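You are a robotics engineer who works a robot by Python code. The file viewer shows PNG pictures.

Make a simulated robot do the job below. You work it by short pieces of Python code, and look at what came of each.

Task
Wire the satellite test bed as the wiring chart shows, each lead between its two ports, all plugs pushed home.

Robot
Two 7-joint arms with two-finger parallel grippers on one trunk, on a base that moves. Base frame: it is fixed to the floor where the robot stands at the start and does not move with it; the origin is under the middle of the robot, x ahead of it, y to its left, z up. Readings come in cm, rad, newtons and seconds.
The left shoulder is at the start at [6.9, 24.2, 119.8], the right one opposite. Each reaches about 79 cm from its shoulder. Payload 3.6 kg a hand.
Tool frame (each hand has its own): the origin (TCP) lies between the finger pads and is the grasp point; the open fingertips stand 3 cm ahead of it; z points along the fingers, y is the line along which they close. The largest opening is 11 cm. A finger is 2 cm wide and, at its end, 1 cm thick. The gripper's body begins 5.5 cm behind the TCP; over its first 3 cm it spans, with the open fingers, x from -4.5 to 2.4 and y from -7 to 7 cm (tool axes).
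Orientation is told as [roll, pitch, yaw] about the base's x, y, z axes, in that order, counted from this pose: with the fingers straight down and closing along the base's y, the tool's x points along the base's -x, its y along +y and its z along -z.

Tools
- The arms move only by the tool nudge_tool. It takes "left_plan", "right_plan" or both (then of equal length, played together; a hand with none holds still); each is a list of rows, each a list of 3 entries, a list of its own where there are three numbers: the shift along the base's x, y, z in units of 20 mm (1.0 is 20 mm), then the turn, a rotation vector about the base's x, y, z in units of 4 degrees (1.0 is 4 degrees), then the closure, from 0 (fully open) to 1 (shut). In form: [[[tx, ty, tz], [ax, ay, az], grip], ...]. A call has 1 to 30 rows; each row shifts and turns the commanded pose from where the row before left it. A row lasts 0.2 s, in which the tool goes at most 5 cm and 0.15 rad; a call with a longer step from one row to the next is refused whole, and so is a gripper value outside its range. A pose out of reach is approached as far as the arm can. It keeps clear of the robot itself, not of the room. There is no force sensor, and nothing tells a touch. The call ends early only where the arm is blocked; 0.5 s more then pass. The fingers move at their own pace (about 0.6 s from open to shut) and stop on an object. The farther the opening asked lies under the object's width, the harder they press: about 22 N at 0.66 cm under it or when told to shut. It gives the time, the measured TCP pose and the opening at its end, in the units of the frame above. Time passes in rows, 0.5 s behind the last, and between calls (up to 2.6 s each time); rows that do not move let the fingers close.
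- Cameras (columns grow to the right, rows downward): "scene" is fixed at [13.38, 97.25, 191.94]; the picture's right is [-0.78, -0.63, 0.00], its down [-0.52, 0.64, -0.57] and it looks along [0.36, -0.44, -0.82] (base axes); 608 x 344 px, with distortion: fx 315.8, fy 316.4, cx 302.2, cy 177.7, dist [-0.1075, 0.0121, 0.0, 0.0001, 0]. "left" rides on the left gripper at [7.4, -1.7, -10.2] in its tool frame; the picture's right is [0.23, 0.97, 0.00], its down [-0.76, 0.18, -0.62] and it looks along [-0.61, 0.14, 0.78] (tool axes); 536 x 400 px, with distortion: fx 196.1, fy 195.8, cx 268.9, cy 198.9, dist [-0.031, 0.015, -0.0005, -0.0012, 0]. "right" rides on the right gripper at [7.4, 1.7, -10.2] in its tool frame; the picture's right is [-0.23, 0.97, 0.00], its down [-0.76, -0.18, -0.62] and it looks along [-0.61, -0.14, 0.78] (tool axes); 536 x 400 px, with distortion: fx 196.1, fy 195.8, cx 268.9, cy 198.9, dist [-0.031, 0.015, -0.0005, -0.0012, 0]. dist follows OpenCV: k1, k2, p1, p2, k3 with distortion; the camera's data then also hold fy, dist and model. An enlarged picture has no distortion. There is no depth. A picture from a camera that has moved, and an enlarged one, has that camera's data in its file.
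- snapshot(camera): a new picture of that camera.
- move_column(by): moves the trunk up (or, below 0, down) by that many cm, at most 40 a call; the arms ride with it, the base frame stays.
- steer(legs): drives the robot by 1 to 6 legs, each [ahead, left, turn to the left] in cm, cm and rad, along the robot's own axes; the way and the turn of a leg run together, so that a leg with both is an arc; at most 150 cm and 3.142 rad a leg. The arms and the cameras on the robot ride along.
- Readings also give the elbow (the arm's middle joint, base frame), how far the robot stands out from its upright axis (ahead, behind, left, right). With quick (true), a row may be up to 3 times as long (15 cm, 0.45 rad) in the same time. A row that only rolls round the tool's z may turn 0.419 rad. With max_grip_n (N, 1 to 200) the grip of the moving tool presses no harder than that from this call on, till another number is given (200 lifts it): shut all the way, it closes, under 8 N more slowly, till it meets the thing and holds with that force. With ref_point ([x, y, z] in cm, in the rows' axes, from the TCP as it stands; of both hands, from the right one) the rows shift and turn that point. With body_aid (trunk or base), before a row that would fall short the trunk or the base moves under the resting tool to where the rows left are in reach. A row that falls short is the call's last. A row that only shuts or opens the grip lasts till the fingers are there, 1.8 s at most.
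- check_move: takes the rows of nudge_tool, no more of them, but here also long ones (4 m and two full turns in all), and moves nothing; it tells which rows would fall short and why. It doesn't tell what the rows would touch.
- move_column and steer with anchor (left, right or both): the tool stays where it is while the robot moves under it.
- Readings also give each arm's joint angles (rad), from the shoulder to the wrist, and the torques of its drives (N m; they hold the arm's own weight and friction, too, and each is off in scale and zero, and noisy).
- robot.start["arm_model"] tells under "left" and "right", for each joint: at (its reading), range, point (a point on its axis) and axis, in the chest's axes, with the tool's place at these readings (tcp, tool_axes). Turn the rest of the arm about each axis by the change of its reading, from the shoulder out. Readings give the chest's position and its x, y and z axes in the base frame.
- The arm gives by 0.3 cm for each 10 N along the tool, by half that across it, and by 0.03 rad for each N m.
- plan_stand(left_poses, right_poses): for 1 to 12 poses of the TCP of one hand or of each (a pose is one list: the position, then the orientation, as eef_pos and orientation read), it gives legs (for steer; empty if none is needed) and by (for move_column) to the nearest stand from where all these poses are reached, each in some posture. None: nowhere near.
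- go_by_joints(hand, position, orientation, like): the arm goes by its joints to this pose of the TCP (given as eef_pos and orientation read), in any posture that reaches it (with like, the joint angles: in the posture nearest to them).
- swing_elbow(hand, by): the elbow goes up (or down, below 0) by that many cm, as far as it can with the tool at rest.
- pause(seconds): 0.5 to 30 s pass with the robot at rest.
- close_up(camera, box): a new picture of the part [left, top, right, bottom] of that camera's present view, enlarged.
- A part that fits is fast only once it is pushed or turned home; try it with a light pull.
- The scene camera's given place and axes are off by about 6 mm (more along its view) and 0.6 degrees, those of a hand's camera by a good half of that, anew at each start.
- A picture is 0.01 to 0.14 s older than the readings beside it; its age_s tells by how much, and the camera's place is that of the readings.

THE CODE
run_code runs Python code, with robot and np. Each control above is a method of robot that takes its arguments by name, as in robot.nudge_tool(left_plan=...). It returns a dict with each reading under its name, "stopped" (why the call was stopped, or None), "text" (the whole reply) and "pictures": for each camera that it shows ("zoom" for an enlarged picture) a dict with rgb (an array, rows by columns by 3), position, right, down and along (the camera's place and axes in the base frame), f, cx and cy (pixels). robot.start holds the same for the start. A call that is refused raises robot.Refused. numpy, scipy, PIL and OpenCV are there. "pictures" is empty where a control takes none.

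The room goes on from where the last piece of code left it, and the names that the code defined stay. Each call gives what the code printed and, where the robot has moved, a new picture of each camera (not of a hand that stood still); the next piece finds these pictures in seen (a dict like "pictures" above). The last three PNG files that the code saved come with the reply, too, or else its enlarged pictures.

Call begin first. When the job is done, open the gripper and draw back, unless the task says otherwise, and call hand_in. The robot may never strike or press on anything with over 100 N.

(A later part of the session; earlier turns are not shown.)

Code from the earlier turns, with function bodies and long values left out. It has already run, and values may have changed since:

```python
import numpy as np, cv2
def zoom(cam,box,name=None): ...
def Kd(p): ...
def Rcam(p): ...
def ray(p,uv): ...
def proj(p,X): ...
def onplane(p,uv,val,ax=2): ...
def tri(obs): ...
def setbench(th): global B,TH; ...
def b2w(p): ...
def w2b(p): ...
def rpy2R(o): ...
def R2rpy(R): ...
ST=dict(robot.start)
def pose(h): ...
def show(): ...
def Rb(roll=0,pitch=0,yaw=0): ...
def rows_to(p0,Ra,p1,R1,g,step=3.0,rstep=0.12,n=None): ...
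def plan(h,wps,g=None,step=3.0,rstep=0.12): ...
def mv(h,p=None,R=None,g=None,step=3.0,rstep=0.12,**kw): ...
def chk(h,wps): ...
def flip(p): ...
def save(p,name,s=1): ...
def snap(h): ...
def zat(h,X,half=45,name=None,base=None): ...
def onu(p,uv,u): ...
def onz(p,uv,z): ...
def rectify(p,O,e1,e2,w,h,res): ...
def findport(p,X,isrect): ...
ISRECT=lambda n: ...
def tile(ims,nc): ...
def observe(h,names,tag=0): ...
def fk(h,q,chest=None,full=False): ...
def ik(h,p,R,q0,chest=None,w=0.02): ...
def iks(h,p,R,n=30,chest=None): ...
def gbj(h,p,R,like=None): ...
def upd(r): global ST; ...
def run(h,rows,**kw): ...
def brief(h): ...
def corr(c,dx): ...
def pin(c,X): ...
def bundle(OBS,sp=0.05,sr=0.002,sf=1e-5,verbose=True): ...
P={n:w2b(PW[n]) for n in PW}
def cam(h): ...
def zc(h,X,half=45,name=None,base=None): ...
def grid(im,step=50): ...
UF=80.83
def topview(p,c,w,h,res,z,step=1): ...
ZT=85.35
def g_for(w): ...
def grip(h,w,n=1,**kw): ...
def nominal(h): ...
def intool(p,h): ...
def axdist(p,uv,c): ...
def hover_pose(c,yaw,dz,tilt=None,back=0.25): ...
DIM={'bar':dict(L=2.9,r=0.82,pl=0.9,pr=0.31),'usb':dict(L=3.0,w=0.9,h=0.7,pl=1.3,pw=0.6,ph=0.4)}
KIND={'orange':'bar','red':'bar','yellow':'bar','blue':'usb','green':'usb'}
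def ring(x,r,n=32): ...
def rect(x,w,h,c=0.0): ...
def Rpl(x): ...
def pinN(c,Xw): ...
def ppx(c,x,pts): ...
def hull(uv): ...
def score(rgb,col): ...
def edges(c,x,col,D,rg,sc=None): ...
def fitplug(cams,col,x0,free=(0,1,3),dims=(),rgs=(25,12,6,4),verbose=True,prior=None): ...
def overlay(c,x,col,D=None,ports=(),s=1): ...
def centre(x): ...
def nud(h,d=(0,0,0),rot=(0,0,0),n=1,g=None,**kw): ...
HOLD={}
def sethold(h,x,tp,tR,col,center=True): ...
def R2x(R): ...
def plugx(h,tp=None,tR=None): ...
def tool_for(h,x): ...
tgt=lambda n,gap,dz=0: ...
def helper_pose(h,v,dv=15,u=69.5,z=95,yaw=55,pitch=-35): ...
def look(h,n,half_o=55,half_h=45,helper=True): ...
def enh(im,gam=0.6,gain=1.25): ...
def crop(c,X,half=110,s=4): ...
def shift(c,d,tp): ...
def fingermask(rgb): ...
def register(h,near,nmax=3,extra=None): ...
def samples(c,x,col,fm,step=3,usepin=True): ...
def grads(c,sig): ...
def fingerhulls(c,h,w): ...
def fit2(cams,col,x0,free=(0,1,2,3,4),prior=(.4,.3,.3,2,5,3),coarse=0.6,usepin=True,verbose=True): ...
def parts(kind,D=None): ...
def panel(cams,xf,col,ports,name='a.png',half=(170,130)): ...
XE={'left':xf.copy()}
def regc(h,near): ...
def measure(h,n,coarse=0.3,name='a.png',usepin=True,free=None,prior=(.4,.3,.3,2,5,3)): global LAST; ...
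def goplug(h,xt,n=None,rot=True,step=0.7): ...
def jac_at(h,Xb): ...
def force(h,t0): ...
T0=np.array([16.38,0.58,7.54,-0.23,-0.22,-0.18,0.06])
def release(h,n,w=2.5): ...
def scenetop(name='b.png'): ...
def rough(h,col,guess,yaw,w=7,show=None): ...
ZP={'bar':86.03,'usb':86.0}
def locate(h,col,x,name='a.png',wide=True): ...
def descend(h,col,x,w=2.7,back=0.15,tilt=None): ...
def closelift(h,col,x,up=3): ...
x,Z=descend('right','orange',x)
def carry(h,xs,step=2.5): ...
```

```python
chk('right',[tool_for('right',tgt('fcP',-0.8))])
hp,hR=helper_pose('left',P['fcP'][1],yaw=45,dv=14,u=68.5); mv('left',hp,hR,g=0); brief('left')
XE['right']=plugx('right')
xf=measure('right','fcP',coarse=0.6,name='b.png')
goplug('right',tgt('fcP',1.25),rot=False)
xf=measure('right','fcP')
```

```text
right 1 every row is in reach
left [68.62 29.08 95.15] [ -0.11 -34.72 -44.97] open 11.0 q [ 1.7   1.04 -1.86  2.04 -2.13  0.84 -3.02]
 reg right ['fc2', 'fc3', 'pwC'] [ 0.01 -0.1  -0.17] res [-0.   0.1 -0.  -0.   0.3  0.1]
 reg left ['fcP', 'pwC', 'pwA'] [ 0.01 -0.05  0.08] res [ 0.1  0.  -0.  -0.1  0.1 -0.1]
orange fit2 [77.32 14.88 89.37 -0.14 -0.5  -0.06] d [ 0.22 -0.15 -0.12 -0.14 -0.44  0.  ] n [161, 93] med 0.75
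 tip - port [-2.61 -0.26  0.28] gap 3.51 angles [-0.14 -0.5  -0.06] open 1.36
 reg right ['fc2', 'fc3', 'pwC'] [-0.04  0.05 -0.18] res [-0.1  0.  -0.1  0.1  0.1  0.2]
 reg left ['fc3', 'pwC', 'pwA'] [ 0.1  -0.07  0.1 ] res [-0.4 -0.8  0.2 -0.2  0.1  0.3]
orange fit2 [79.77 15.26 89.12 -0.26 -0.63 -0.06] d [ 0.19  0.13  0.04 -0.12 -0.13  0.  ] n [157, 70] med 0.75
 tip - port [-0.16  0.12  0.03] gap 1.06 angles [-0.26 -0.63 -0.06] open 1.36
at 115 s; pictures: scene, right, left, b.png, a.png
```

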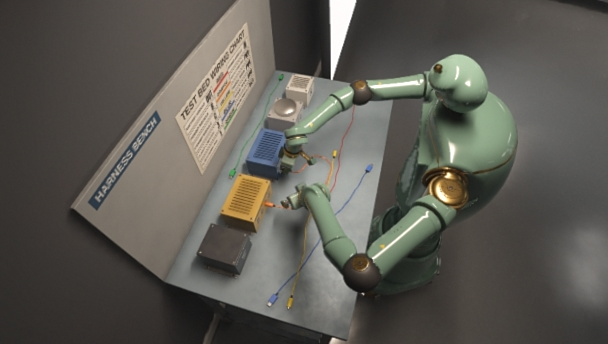

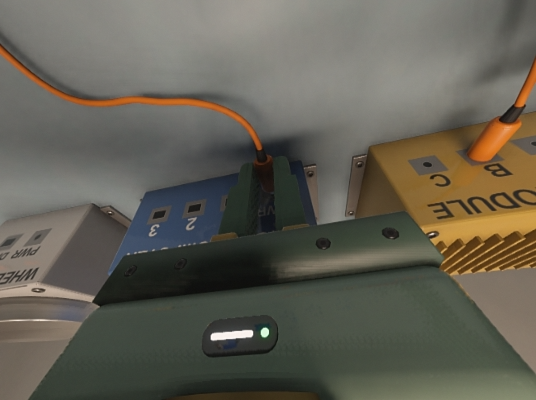

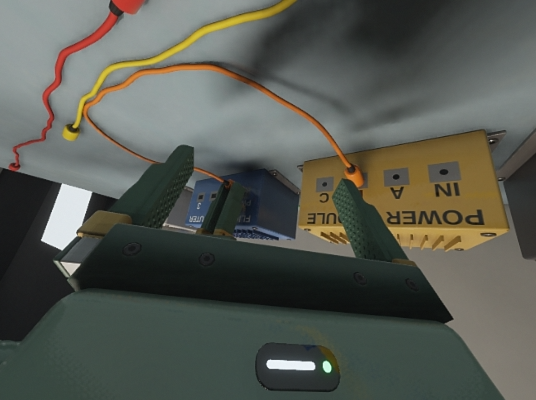

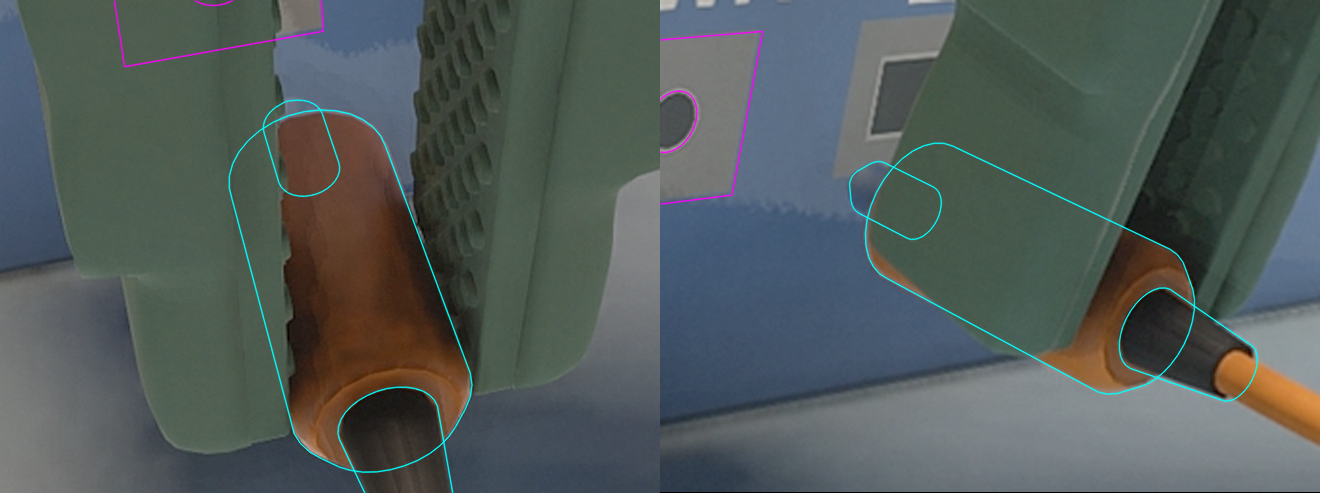

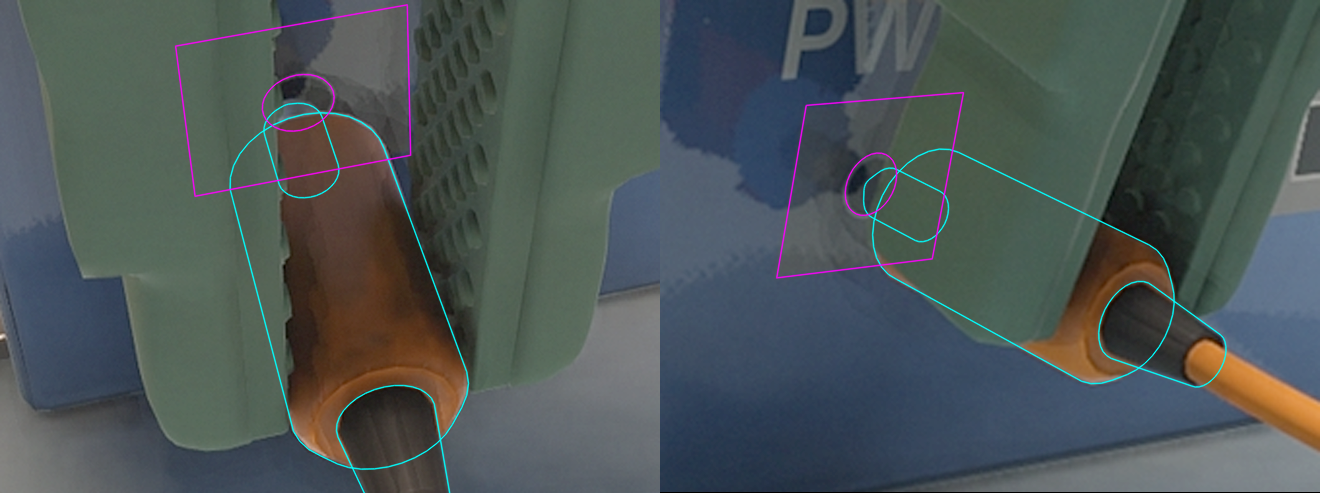

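```python
import io,contextlib
def qmeasure(*a,**k):
    buf=io.StringIO()
    with contextlib.redirect_stdout(buf): xf=measure(*a,**k)
    L=buf.getvalue().strip().split('\n'); print(L[-1],'|',L[-2].split(' n ')[-1]); return xf
def tiperr(h,n):
    x=XE[h]; return (x[:3]+Rpl(x)@np.array([DIM[KIND[HOLD[h]['col']]]['pl'],0,0])-np.r_[UF,P[n][1:]])
def align(h,n,tol=0.06):
    pl=DIM[KIND[HOLD[h]['col']]]['pl']
    for i in range(5):
        e=tiperr(h,n); ang=np.abs(XE[h][3:]).max()
        if abs(e[1])<tol and abs(e[2])<tol and ang<1.5 and -0.5<e[0]<0: return True
        if ang>=1.2: goplug(h,tgt(n,pl+0.3))
        else: nud(h,-e-[0.25,0,0],n=max(1,int(np.linalg.norm(e)/0.6+.5))); XE[h][:3]+=-e-[0.25,0,0]
        qmeasure(h,n,name='a.png')
    return False
def push(h,n,fmax=17):
    global T0
    pl=DIM[KIND[HOLD[h]['col']]]['pl']; T0=np.array(ST[h+'_joint torques'])
    d=UF-XE[h][0]-(pl-0.45); nud(h,(d,0,0),n=3); XE[h][0]+=d-0.12; F=force(h,T0); print('F',F,end=' ')
    qmeasure(h,n,usepin=False,name='a.png')
    for i in range(9):
        gap=UF-XE[h][0]
        if F>fmax or (gap>pl-0.1 and F>7): print('force limit'); return False
        d=float(np.clip(gap+0.1,0.18,0.5)); nud(h,(d,0,0),n=2); XE[h][0]+=min(gap,d*0.8); F=force(h,T0); print('F',F,end=' ')
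        qmeasure(h,n,usepin=False,name='a.png',coarse=0.24)
        g2=UF-XE[h][0]
        if g2<0.1 and gap-g2<0.03 and F>9.5: return True
    return False
def pulltest(h,n):
    for i in range(10):
        F=force(h,T0)
        if F<-1.3: break
        nud(h,(-float(np.clip((F+2)/22,0.1,0.4)),0,0),n=2)
    print('pull F',F,end=' '); qmeasure(h,n,usepin=False,name='a.png',coarse=0.3)
    nud(h,(0.08,0,0)); return UF-XE[h][0]<0.1
ok=align('right','fcP'); print('aligned',ok)
if ok: ok=push('right','fcP'); print('home',ok)
if ok: ok=pulltest('right','fcP'); print('holds',ok)
```

```text
tip - port [-0.18  0.01 -0.06] gap 1.08 angles [-0.34 -0.92 -0.06] open 1.36 | [158, 70] med 0.75
 tip - port [-0.28 -0.02  0.01] gap 1.18 angles [-0.41 -1.07 -0.06] open 1.36 | [156, 77] med 0.7
aligned True
F 4.5  tip - port [ 0.26 -0.   -0.01] gap 0.64 angles [-0.42 -1.22 -0.06] open 1.36 | [156, 68] med 0.75
F 10.0  tip - port [0.48 0.01 0.03] gap 0.42 angles [-0.4  -1.16 -0.06] open 1.36 | [155, 66] med 0.75
F 12.3  tip - port [ 0.9   0.01 -0.02] gap -0.0 angles [-0.55 -1.9  -0.06] open 1.36 | [154, 64] med 0.81
F 14.0  tip - port [ 0.9  -0.01 -0.03] gap -0.0 angles [-0.61 -2.11 -0.06] open 1.36 | [155, 63] med 0.75
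home True
pull F -1.8  tip - port [ 0.93 -0.03 -0.06] gap -0.03 angles [-0.46 -1.31 -0.06] open 1.36 | [157, 62] med 0.75
holds True
at 121 s; pictures: scene, right, a.png
```

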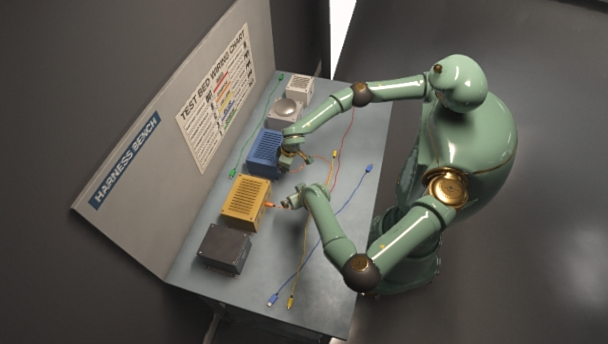

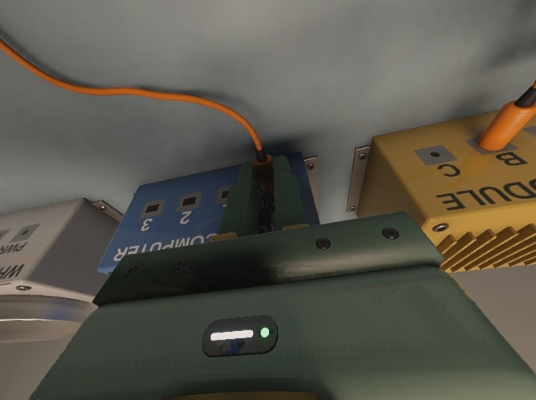

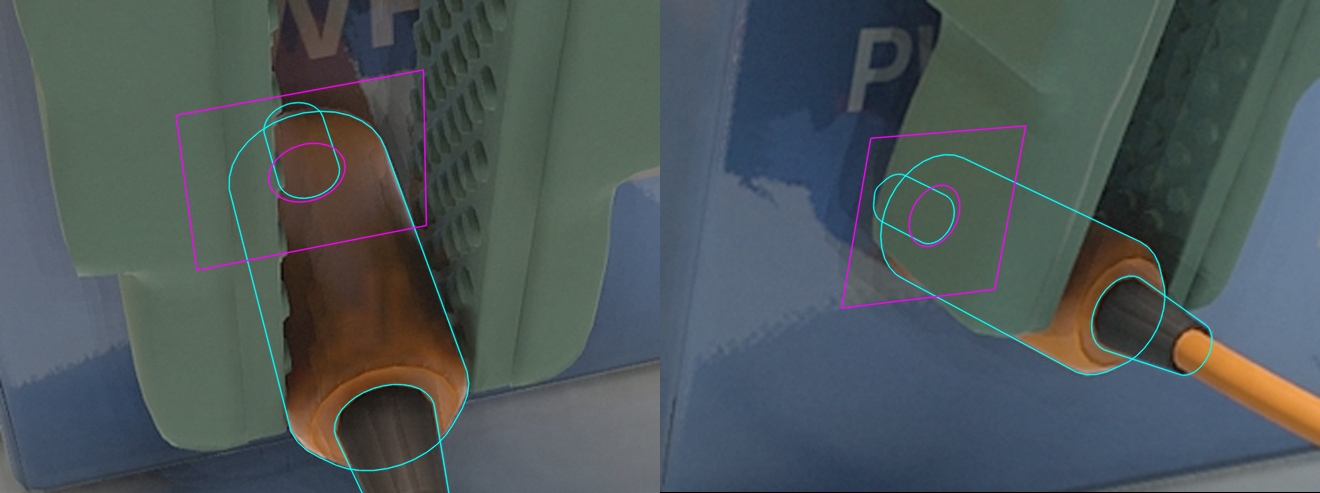

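```python
release('right','fcP'); qmeasure('right','fcP',usepin=False,name='a.png',coarse=0.2)
mv('left',(60,36,104),Rb(0,-20,-10))
mv('right',(58,-6,104),Rb(0,-12,0))
def handtop(name='b.png',c=(62,10),w=60,h=22,res=0.1):
    ims=[]
    for hh in('left','right'): ims.append(topview(cam(hh),c,w,h,res,ZT+.3,5))
    save(tile(ims,1),name)
handtop()
```

```text
tip - port [ 0.92 -0.01 -0.05] gap -0.02 angles [-0.36 -1.23 -0.06] open 2.48 | [161, 124] med 0.5
at 128 s; pictures: scene, right, left, a.png, b.png
```

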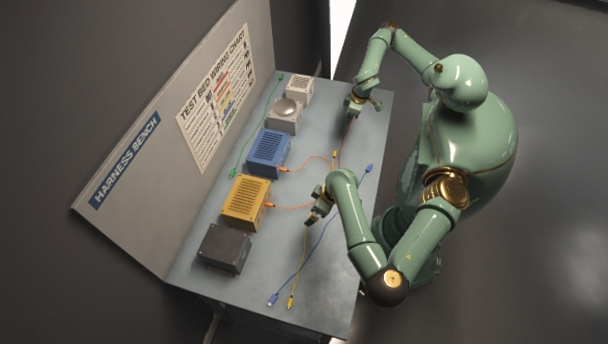

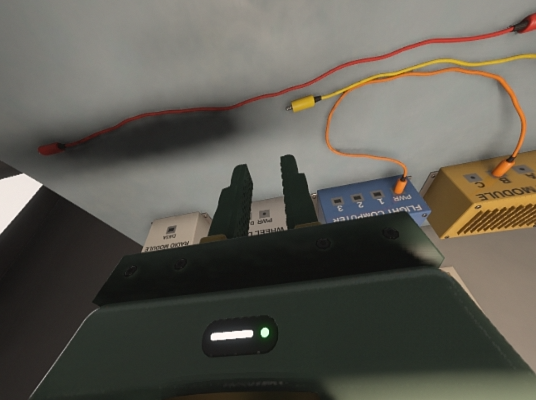

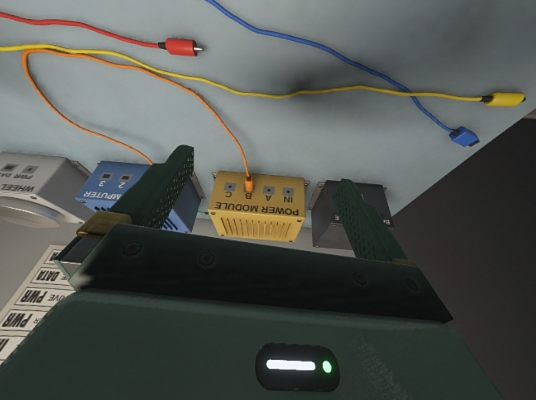

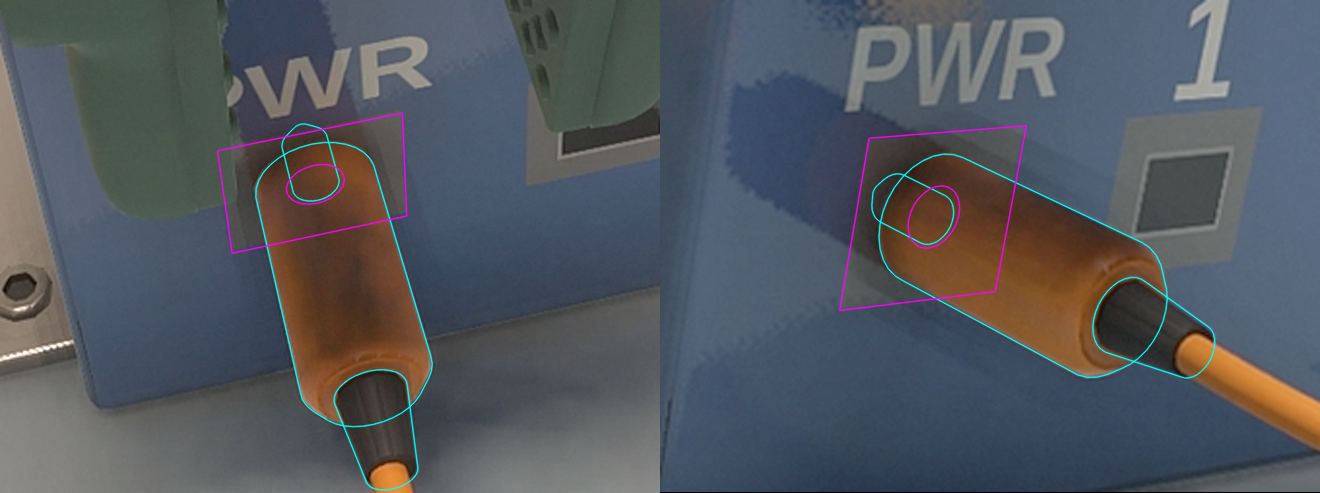

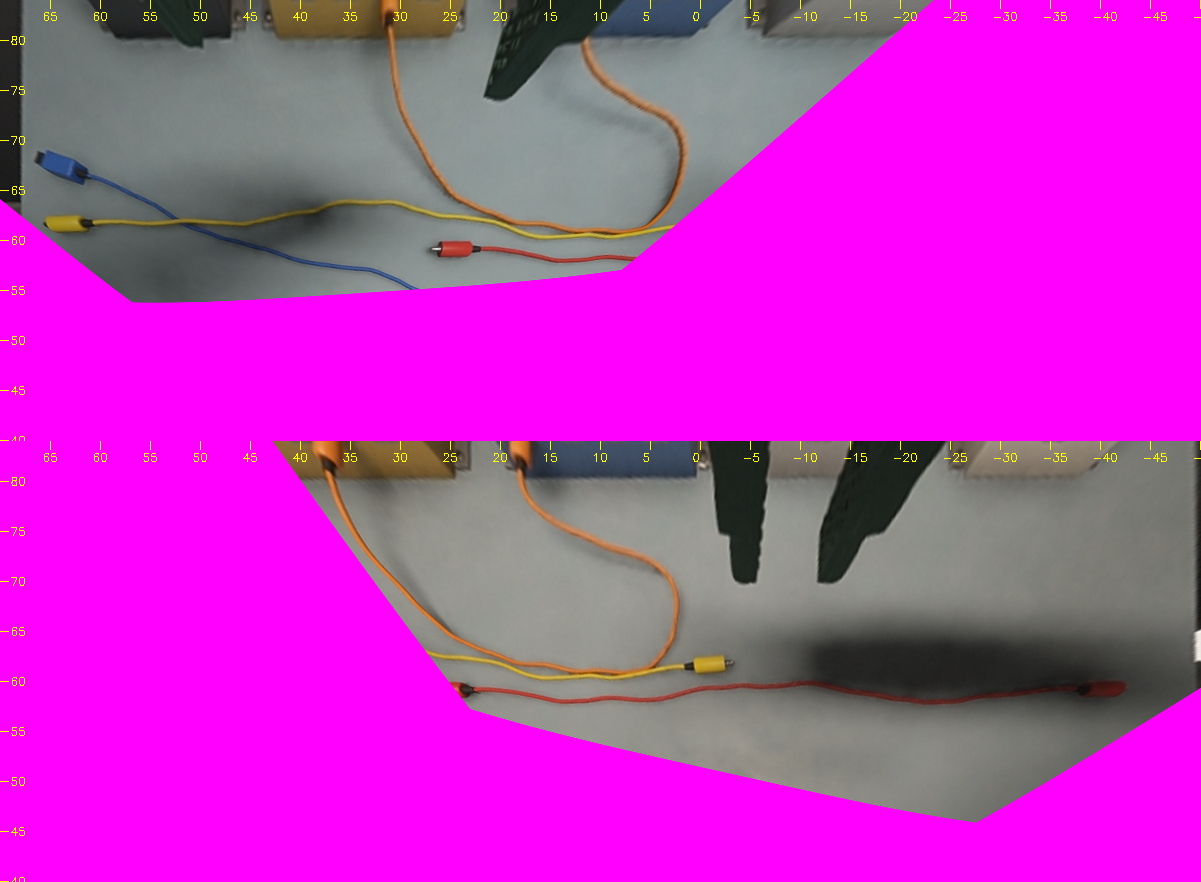

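```python
def hover(h,c,yaw,z=97,via=None):
    p,R=hover_pose(c,yaw,0); p=p.copy(); p[2]=z; wps=(via or [])+[(p,R)]
    r=robot.check_move(**{h+'_plan':plan(h,wps,step=8,rstep=0.25)})
    if 'every row is in reach' not in r['text']: print(r['text']); raise SystemExit
    run(h,plan(h,wps,g=g_for(3.5))); brief(h)
hover('left',(61.7,63),90)
x=rough('left','yellow',(61.7,63),90)
x,Z=locate('left','yellow',x,'c.png')
x,Z=descend('left','yellow',x,back=0.25)
closelift('left','yellow',x)
```

```text
left [61.67 62.15 97.12] [  0.29 -11.92  90.37] open 3.5 q [ 1.85  1.4  -1.88  1.69 -2.31  1.78 -1.81]
rough [61.8  63.54] 91.9 area 4.8875
yellow fit2 [61.72 64.83 86.03 92.05  0.    0.  ] d [ 0.03 -0.02  0.    0.02  0.    0.  ] n [210] med 0.75
yellow fit2 [61.64 64.75 86.03 92.05  0.    0.  ] d [-0.08 -0.08  0.    0.    0.    0.  ] n [214] med 1.25
yellow fit2 [61.71 64.74 86.03 91.98  0.    0.  ] d [ 0.07 -0.02  0.   -0.07  0.    0.  ] n [209] med 1.25
left [61.64 62.36 88.76] [  0.17 -12.09  92.03] open 2.7 q [ 1.64  1.33 -1.9   1.6  -2.24  1.49 -1.62]
want [61.79 62.36 88.65] 92.0 err [-0.15 -0.01  0.11]
hold [-1.75  0.    3.17] axis [-0.98  0.    0.21] tilt 12.09
opening 1.37
left [61.79 62.29 91.81] [ -0.06 -11.57  92.2 ] open 1.36 q [ 1.7   1.36 -1.87  1.64 -2.26  1.6  -1.68]
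at 136 s; pictures: scene, left, c.png, a.png, b.png
```

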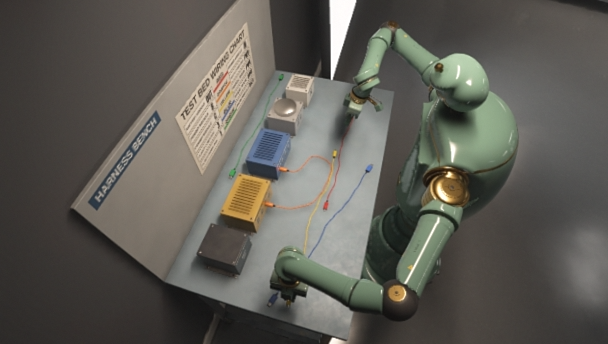

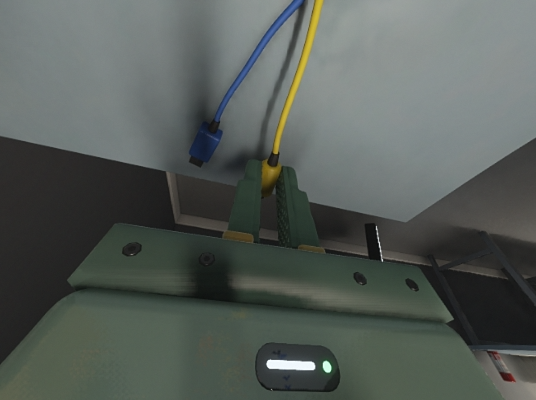

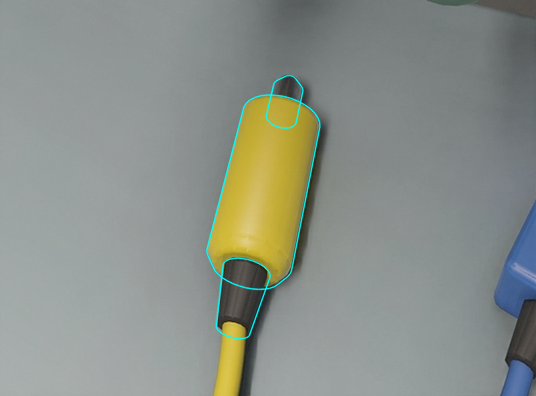

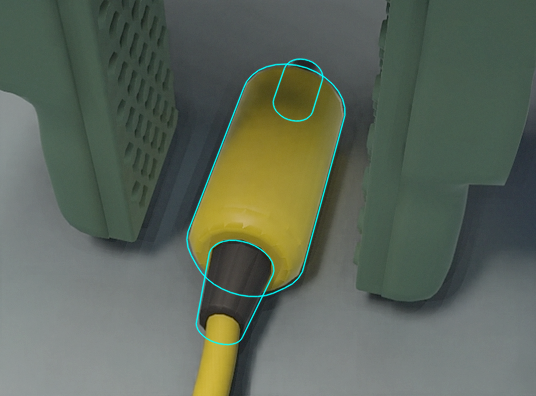

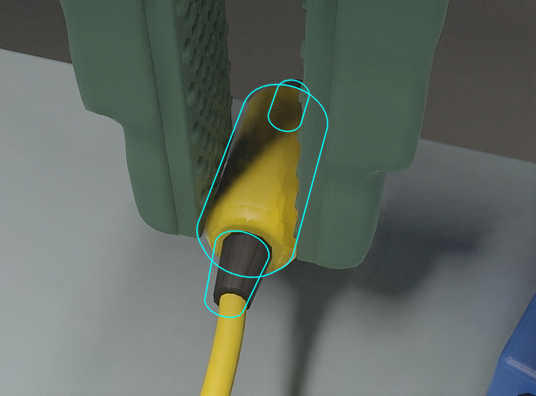

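```python
carry('left',[[63,62,95,70,0,0],[68,45,97,0,0,0],[76,28,95,0,0,0],tgt('pwC',3.0,0.5)])
hp,hR=helper_pose('right',P['pwC'][1])
chk('right',[(hp+[-3,-8,6],Rb(0,-30,30)),(hp,hR)])
run('right',plan('right',[(hp+[-3,-8,6],Rb(0,-30,30)),(hp,hR)],g=0)); brief('right')
XE['left']=plugx('left')
xf=measure('left','pwC',coarse=0.6,name='b.png')
```

```text
left [75.45 28.22 92.08] [  0.   -12.49   0.13] open 1.36 q [ 1.68  0.62 -1.83  1.55 -2.18  1.39 -2.53]
plug [77.84 28.22 89.37  0.13  0.4   0.  ]
right 8 every row is in reach
right [69.21 13.34 94.97] [  0.06 -35.12  54.73] open 11.0 q [ 1.61  0.34 -1.76  1.74 -2.31  0.98 -2.77]
 reg left ['pwA', 'pwI', 'fc1'] [-0.16  0.01 -0.02] res [ 0.1  0.1 -0.3  0.1  0.1  0. ]
 reg right ['fc1', 'fc2', 'fc3'] [ 0.07  0.13 -0.07] res [ 0.5  0.2  0.1  0.1 -0.5 -0.2]
yellow fit2 [77.99 28.19 89.27  0.28  1.13  0.  ] d [ 0.18 -0.03 -0.15  0.16  0.73  0.  ] n [128, 112] med 0.86
 tip - port [-1.94 -0.03  0.23] gap 2.84 angles [0.28 1.13 0.  ] open 1.36
at 144 s; pictures: scene, right, left, b.png
```

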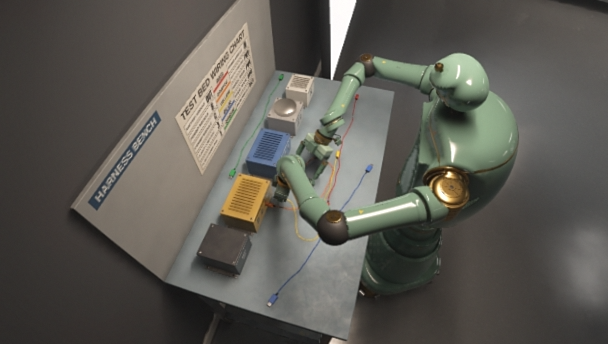

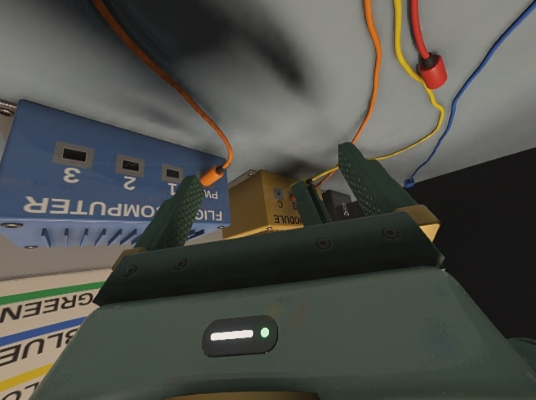

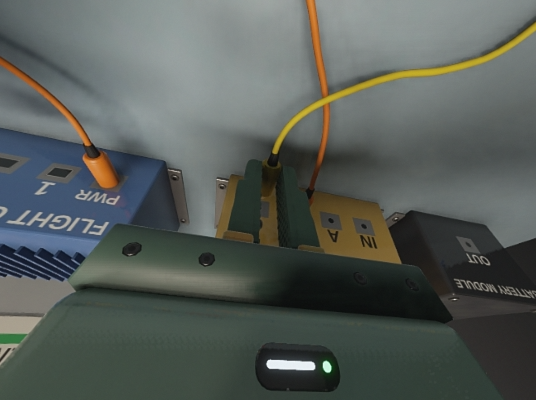

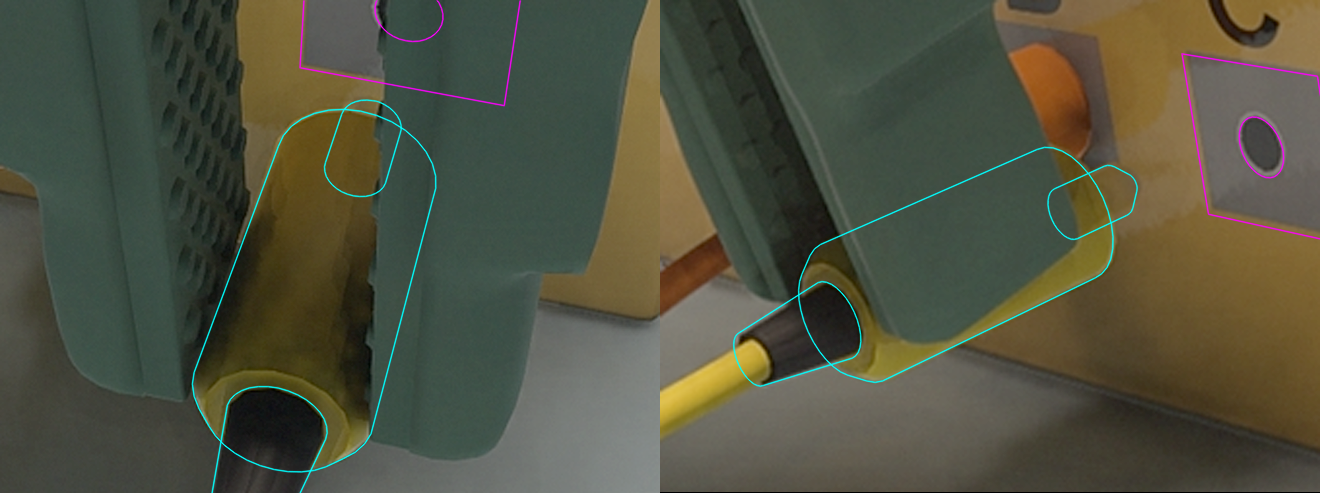

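```python
def insert(h,n):
    ok=align(h,n); print('aligned',ok)
    if ok: ok=push(h,n); print('home',ok)
    if ok: ok=pulltest(h,n); print('holds',ok)
    return ok
ok=insert('left','pwC')
```

```text
tip - port [-0.26  0.09 -0.01] gap 1.16 angles [0.64 1.73 0.  ] open 1.36 | [151, 105] med 0.75
 tip - port [-0.31  0.01 -0.07] gap 1.21 angles [-0.04 -0.52  0.  ] open 1.36 | [143, 103] med 0.75
 tip - port [-0.24 -0.03 -0.03] gap 1.14 angles [ 0.02 -0.27  0.  ] open 1.36 | [148, 105] med 0.7
aligned True
F 3.9  tip - port [0.24 0.02 0.  ] gap 0.66 angles [ 0.1  -0.98  0.  ] open 1.36 | [143, 95] med 0.72
F 9.6  tip - port [0.49 0.01 0.01] gap 0.41 angles [ 0.15 -1.2   0.  ] open 1.36 | [147, 95] med 0.65
F 11.1  tip - port [ 0.89  0.03 -0.03] gap 0.01 angles [ 0.26 -1.56  0.  ] open 1.36 | [147, 88] med 0.75
F 15.8  tip - port [ 0.88  0.   -0.01] gap 0.02 angles [ 0.24 -0.88  0.  ] open 1.36 | [146, 87] med 0.62
home True
pull F -3.1  tip - port [ 0.89  0.   -0.  ] gap 0.01 angles [0.13 0.15 0.  ] open 1.36 | [148, 89] med 0.61
holds True
at 151 s; pictures: scene, left, a.png
```

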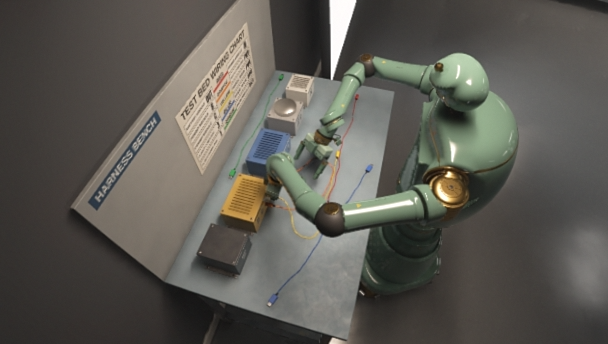

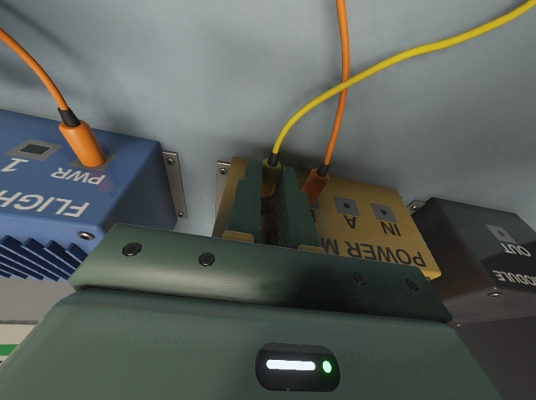

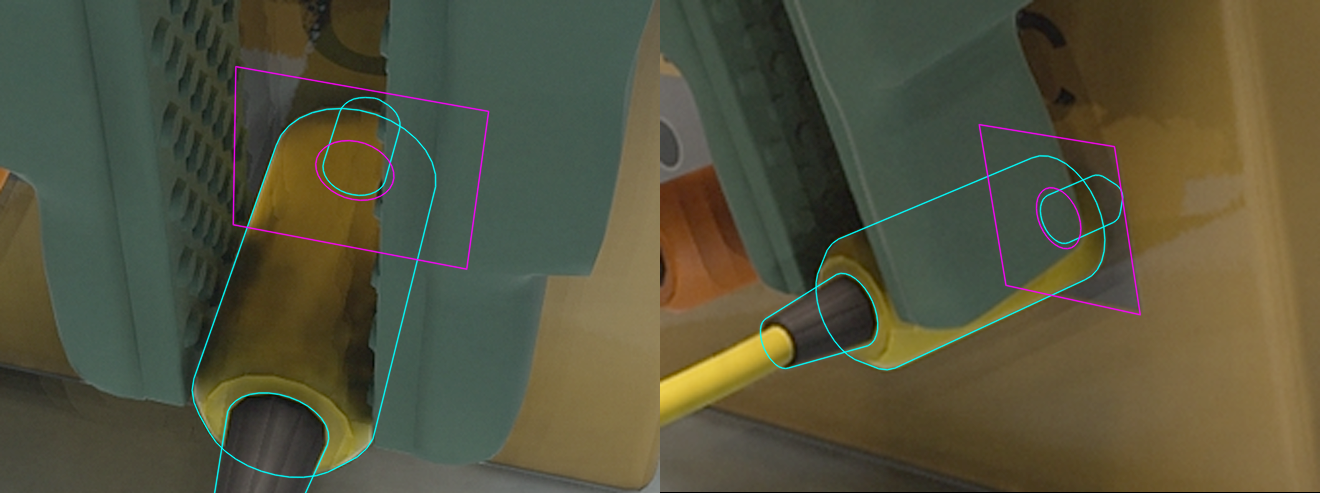

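```python
release('left','pwC',2.3); qmeasure('left','pwC',usepin=False,name='a.png',coarse=0.2)
mv('left',(62,38,104),Rb(0,-15,0))
hover('right',(61.8,-1),-87,via=[((64,2,101),Rb(0,-25,20))])
x=rough('right','yellow',(61.8,-1),-87)
x,Z=locate('right','yellow',x,None)
save(topview(cam('right'),centre(x),8,6,0.025,ZT+.3),'c.png')
handtop(c=(62,20),w=50,h=20)
```

```text
tip - port [0.9  0.02 0.02] gap -0.0 angles [0.04 0.5  0.  ] open 2.37 | [164, 122] med 0.5
right [61.88 -0.27 96.77] [ -0.06 -11.97 -86.79] open 3.56 q [ 1.59  0.4  -1.58  1.85 -2.48  2.18 -0.94]
rough [60.34 -1.17] -85.3 area 4.4750000000000005
yellow fit2 [ 60.16  -2.5   86.03 -90.56   0.     0.  ] d [-0.07  0.    0.   -0.43  0.    0.  ] n [136] med 0.79
at 160 s; pictures: scene, right, left, a.png, c.png, b.png
```

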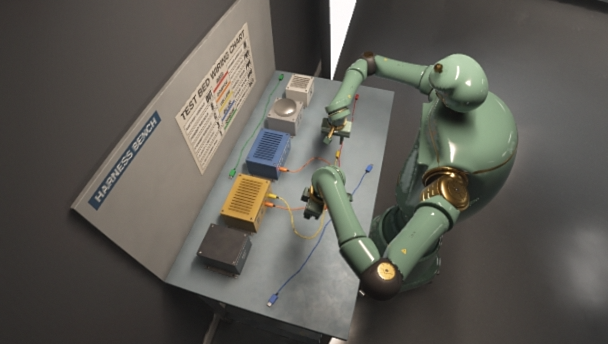

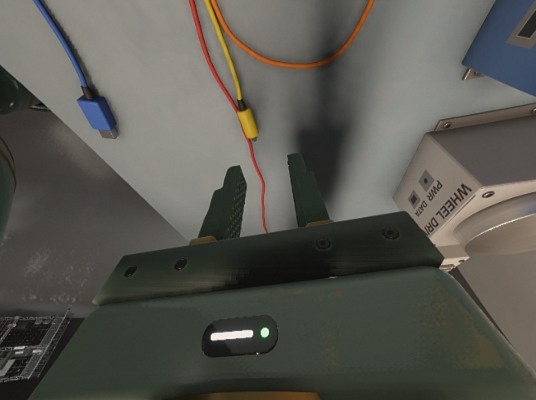

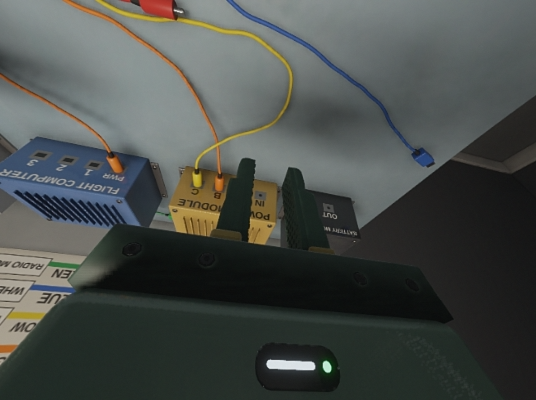

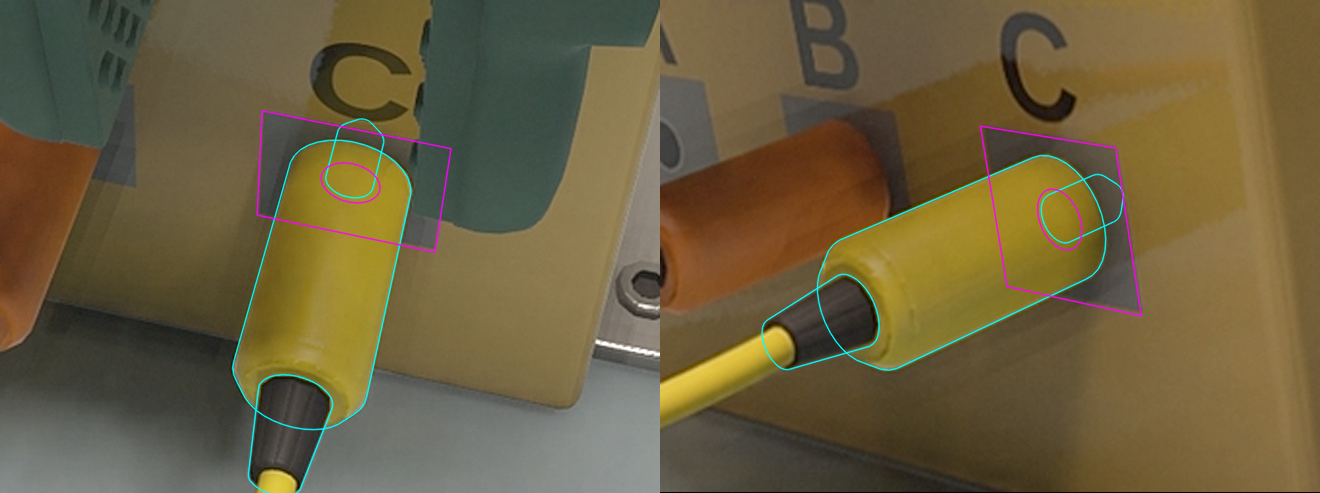

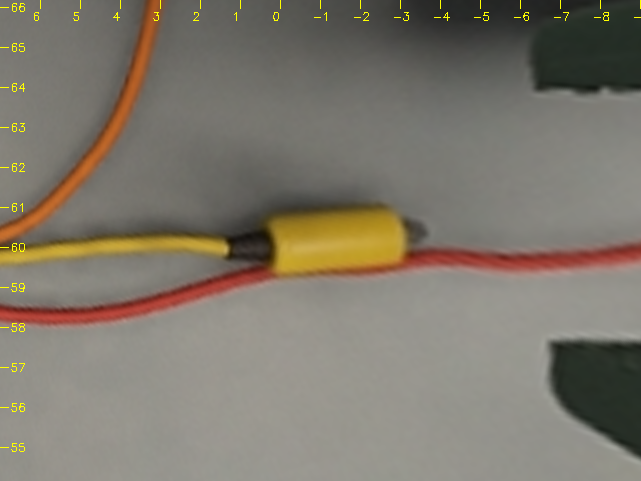

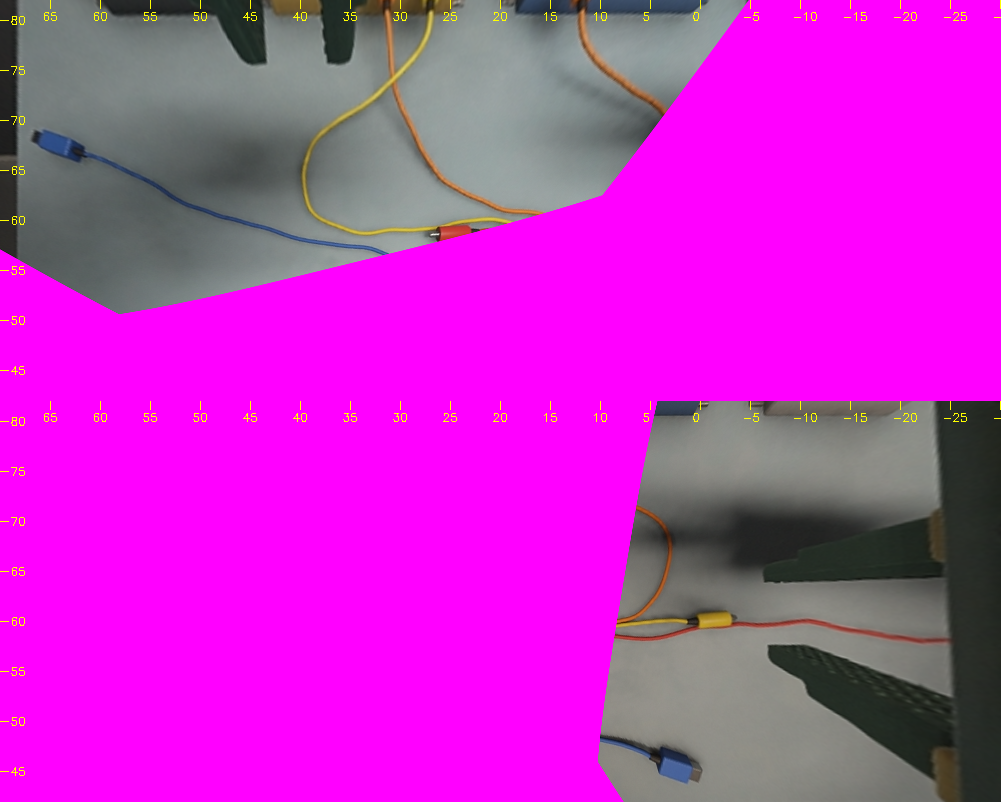

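```python
mv('right',(59.4,-5.9,92),Rb(0,-4,-90),g=g_for(2.7),step=2)
mv('right',(59.4,-5.9,88.45),Rb(0,-4,-90),step=0.7); brief('right')
a=zc('right',(59.6,-5,85.6),60)
nud('right',(-5.5,0,0),n=7); brief('right')
nud('right',(0.5,0,0)); nud('right',(0,0,4),n=3)
hover('right',(60.2,-1),-90,z=94)
save(enh(a['rgb']),'a.png')
save(topview(cam('right'),(59,-1),8,6,0.025,ZT+.3),'c.png')
```

```text
right [59.53 -5.62 88.51] [  0.06  -4.18 -89.89] open 2.72 q [ 1.34  0.65 -1.55  1.99 -2.56  1.92 -0.84]
right [53.91 -5.78 88.51] [  0.06  -3.78 -89.94] open 2.72 q [ 1.29  0.7  -1.56  2.2  -2.63  1.97 -0.71]
right [60.35 -0.23 93.91] [  0.   -12.09 -89.94] open 3.55 q [ 1.53  0.4  -1.6   1.88 -2.52  2.15 -0.83]
at 167 s; pictures: scene, right, a.png, c.png
```

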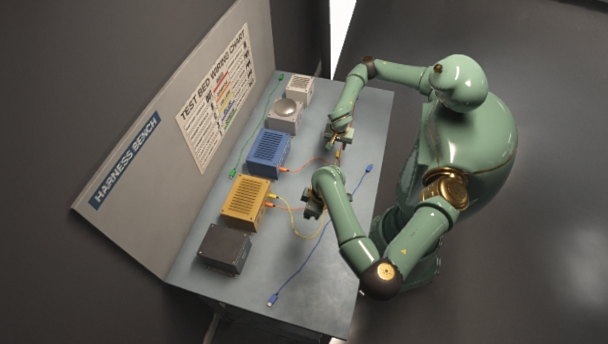

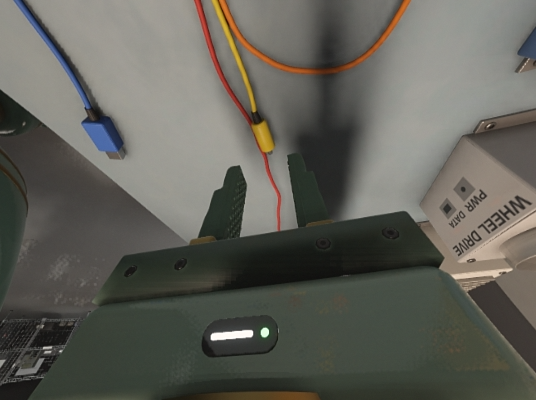

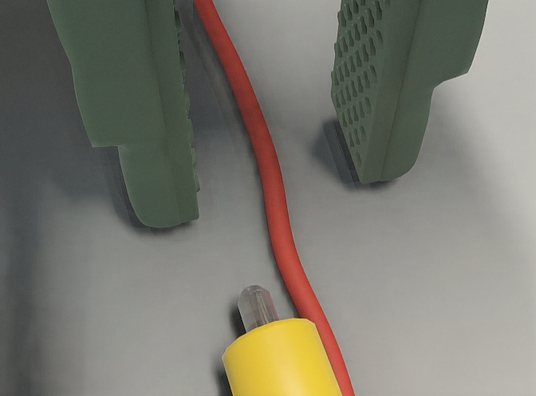

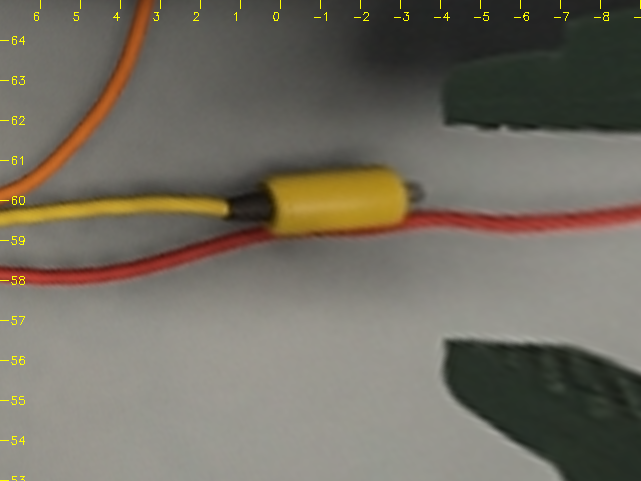

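```python
mv('right',(59.4,-6.2,92),Rb(0,0,-90),g=g_for(2.7),step=2)
mv('right',(59.4,-6.2,88.7),Rb(0,0,-90),step=0.7)
def Fz(h,t0):
    J=jac_at(h,w2b(pose(h)[0])); d=np.array(ST[h+'_joint torques'])-t0; w=1/np.array([1.,1,.8,.8,.25,.25,.15])
    return np.linalg.lstsq(J*w[:,None],d*w,rcond=None)[0]
t0=np.array(ST['right_joint torques']); ims=[]
for i in range(7):
    nud('right',(0,0,-0.13)); F=Fz('right',t0); print(w2b(pose('right')[0]),w2b(snap('right')['position'])[2].round(2),F)
    if i%2==0: ims.append(enh(zc('right',(59.6,-5,85.6),50)['rgb']))
    if F[2]<-4: break
save(tile(ims,2),'a.png')
```

```text
[59.34 -6.28 88.73] 98.86 [ 0.39  0.55 -0.19]
[59.3  -6.26 88.69] 98.54 [0.37 0.12 1.27]
[59.35 -6.1  88.53] 98.57 [ 0.6  -0.05  0.3 ]
[59.33 -6.1  88.48] 98.49 [ 0.38 -0.23  0.32]
[59.41 -6.26 88.26] 98.18 [0.4  0.32 0.09]
[59.29 -6.14 88.18] 98.09 [0.41 0.19 0.28]
[59.34 -6.13 88.14] 98.05 [ 0.24  0.3  -0.34]
at 174 s; pictures: scene, right, a.png
```

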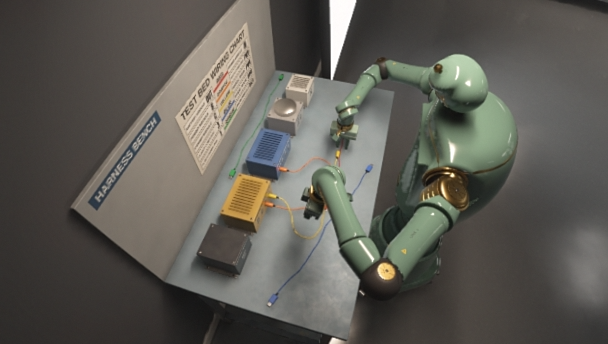

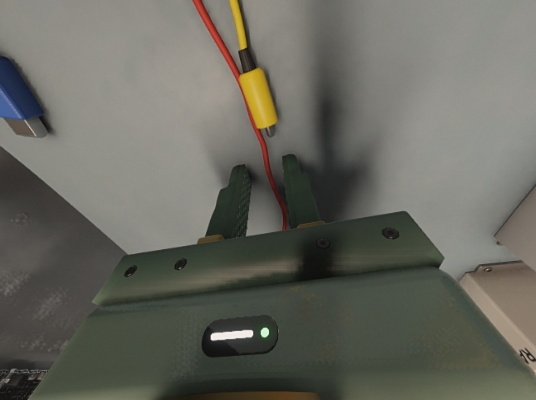

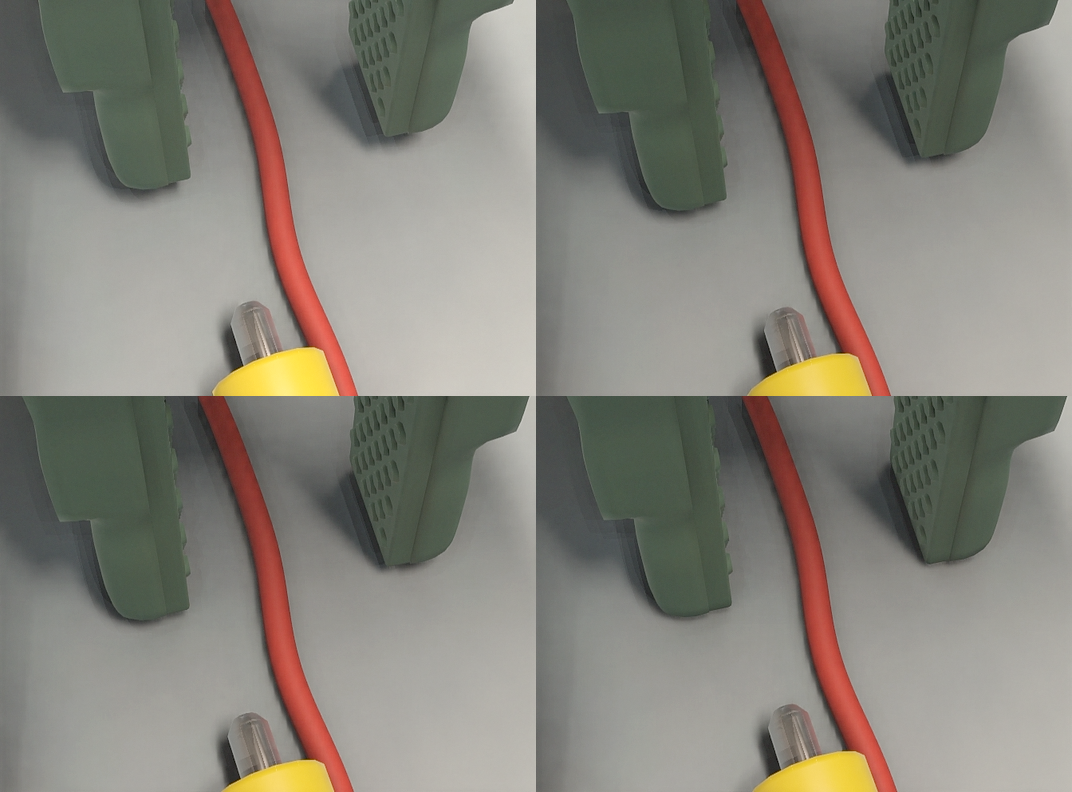

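```python
for i in range(5):
    nud('right',(0,0,-0.1)); F=Fz('right',t0); print(w2b(pose('right')[0]),w2b(snap('right')['position'])[2].round(2),F)
    if F[2]<-3.5: break
save(enh(zc('right',(59.6,-5,85.6),50)['rgb']),'a.png')
```

```text
[59.37 -6.2  88.  ] 97.95 [-0.94 -0.17 -1.01]
[59.38 -6.21 88.  ] 97.95 [ 0.64  1.66 -6.26]
at 175 s; pictures: scene, a.png
```

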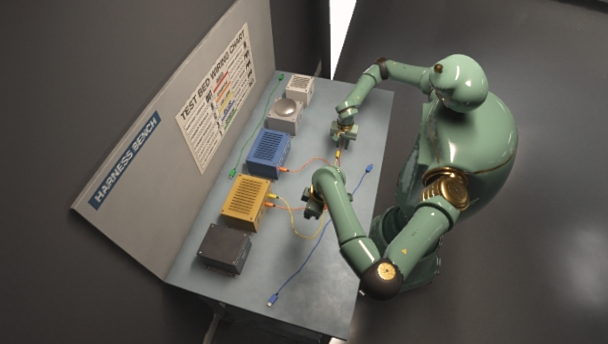

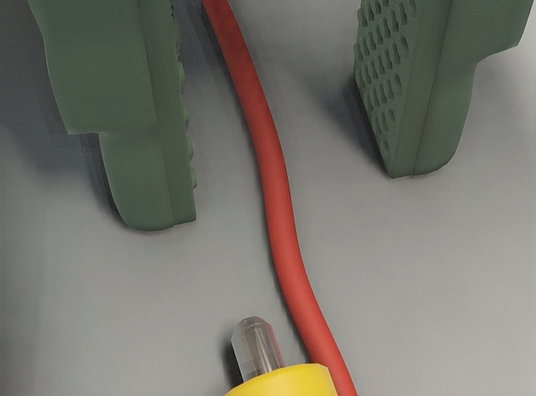

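```python
ZT=85.05; ZP={'bar':85.8,'usb':85.75}
nud('right',(0,0,0.27)); print(w2b(pose('right')[0]),Fz('right',t0))
nud('right',(-5.0,0,0),n=7); brief('right')
nud('right',(0.5,0,0)); nud('right',(0,0,4),n=3)
hover('right',(60.2,-1),-90,z=94)
save(topview(cam('right'),(59,-1),8,6,0.025,ZT+.3),'c.png')
```

```text
[59.36 -6.21 88.02] [-0.04 -0.32  1.55]
right [54.31 -6.28 88.21] [ -0.29  -0.29 -90.06] open 2.72 q [ 1.26  0.75 -1.53  2.2  -2.59  1.89 -0.73]
right [60.3  -0.1  93.96] [  0.06 -11.97 -89.89] open 3.55 q [ 1.53  0.4  -1.6   1.88 -2.52  2.16 -0.83]
at 179 s; pictures: scene, right, c.png
```

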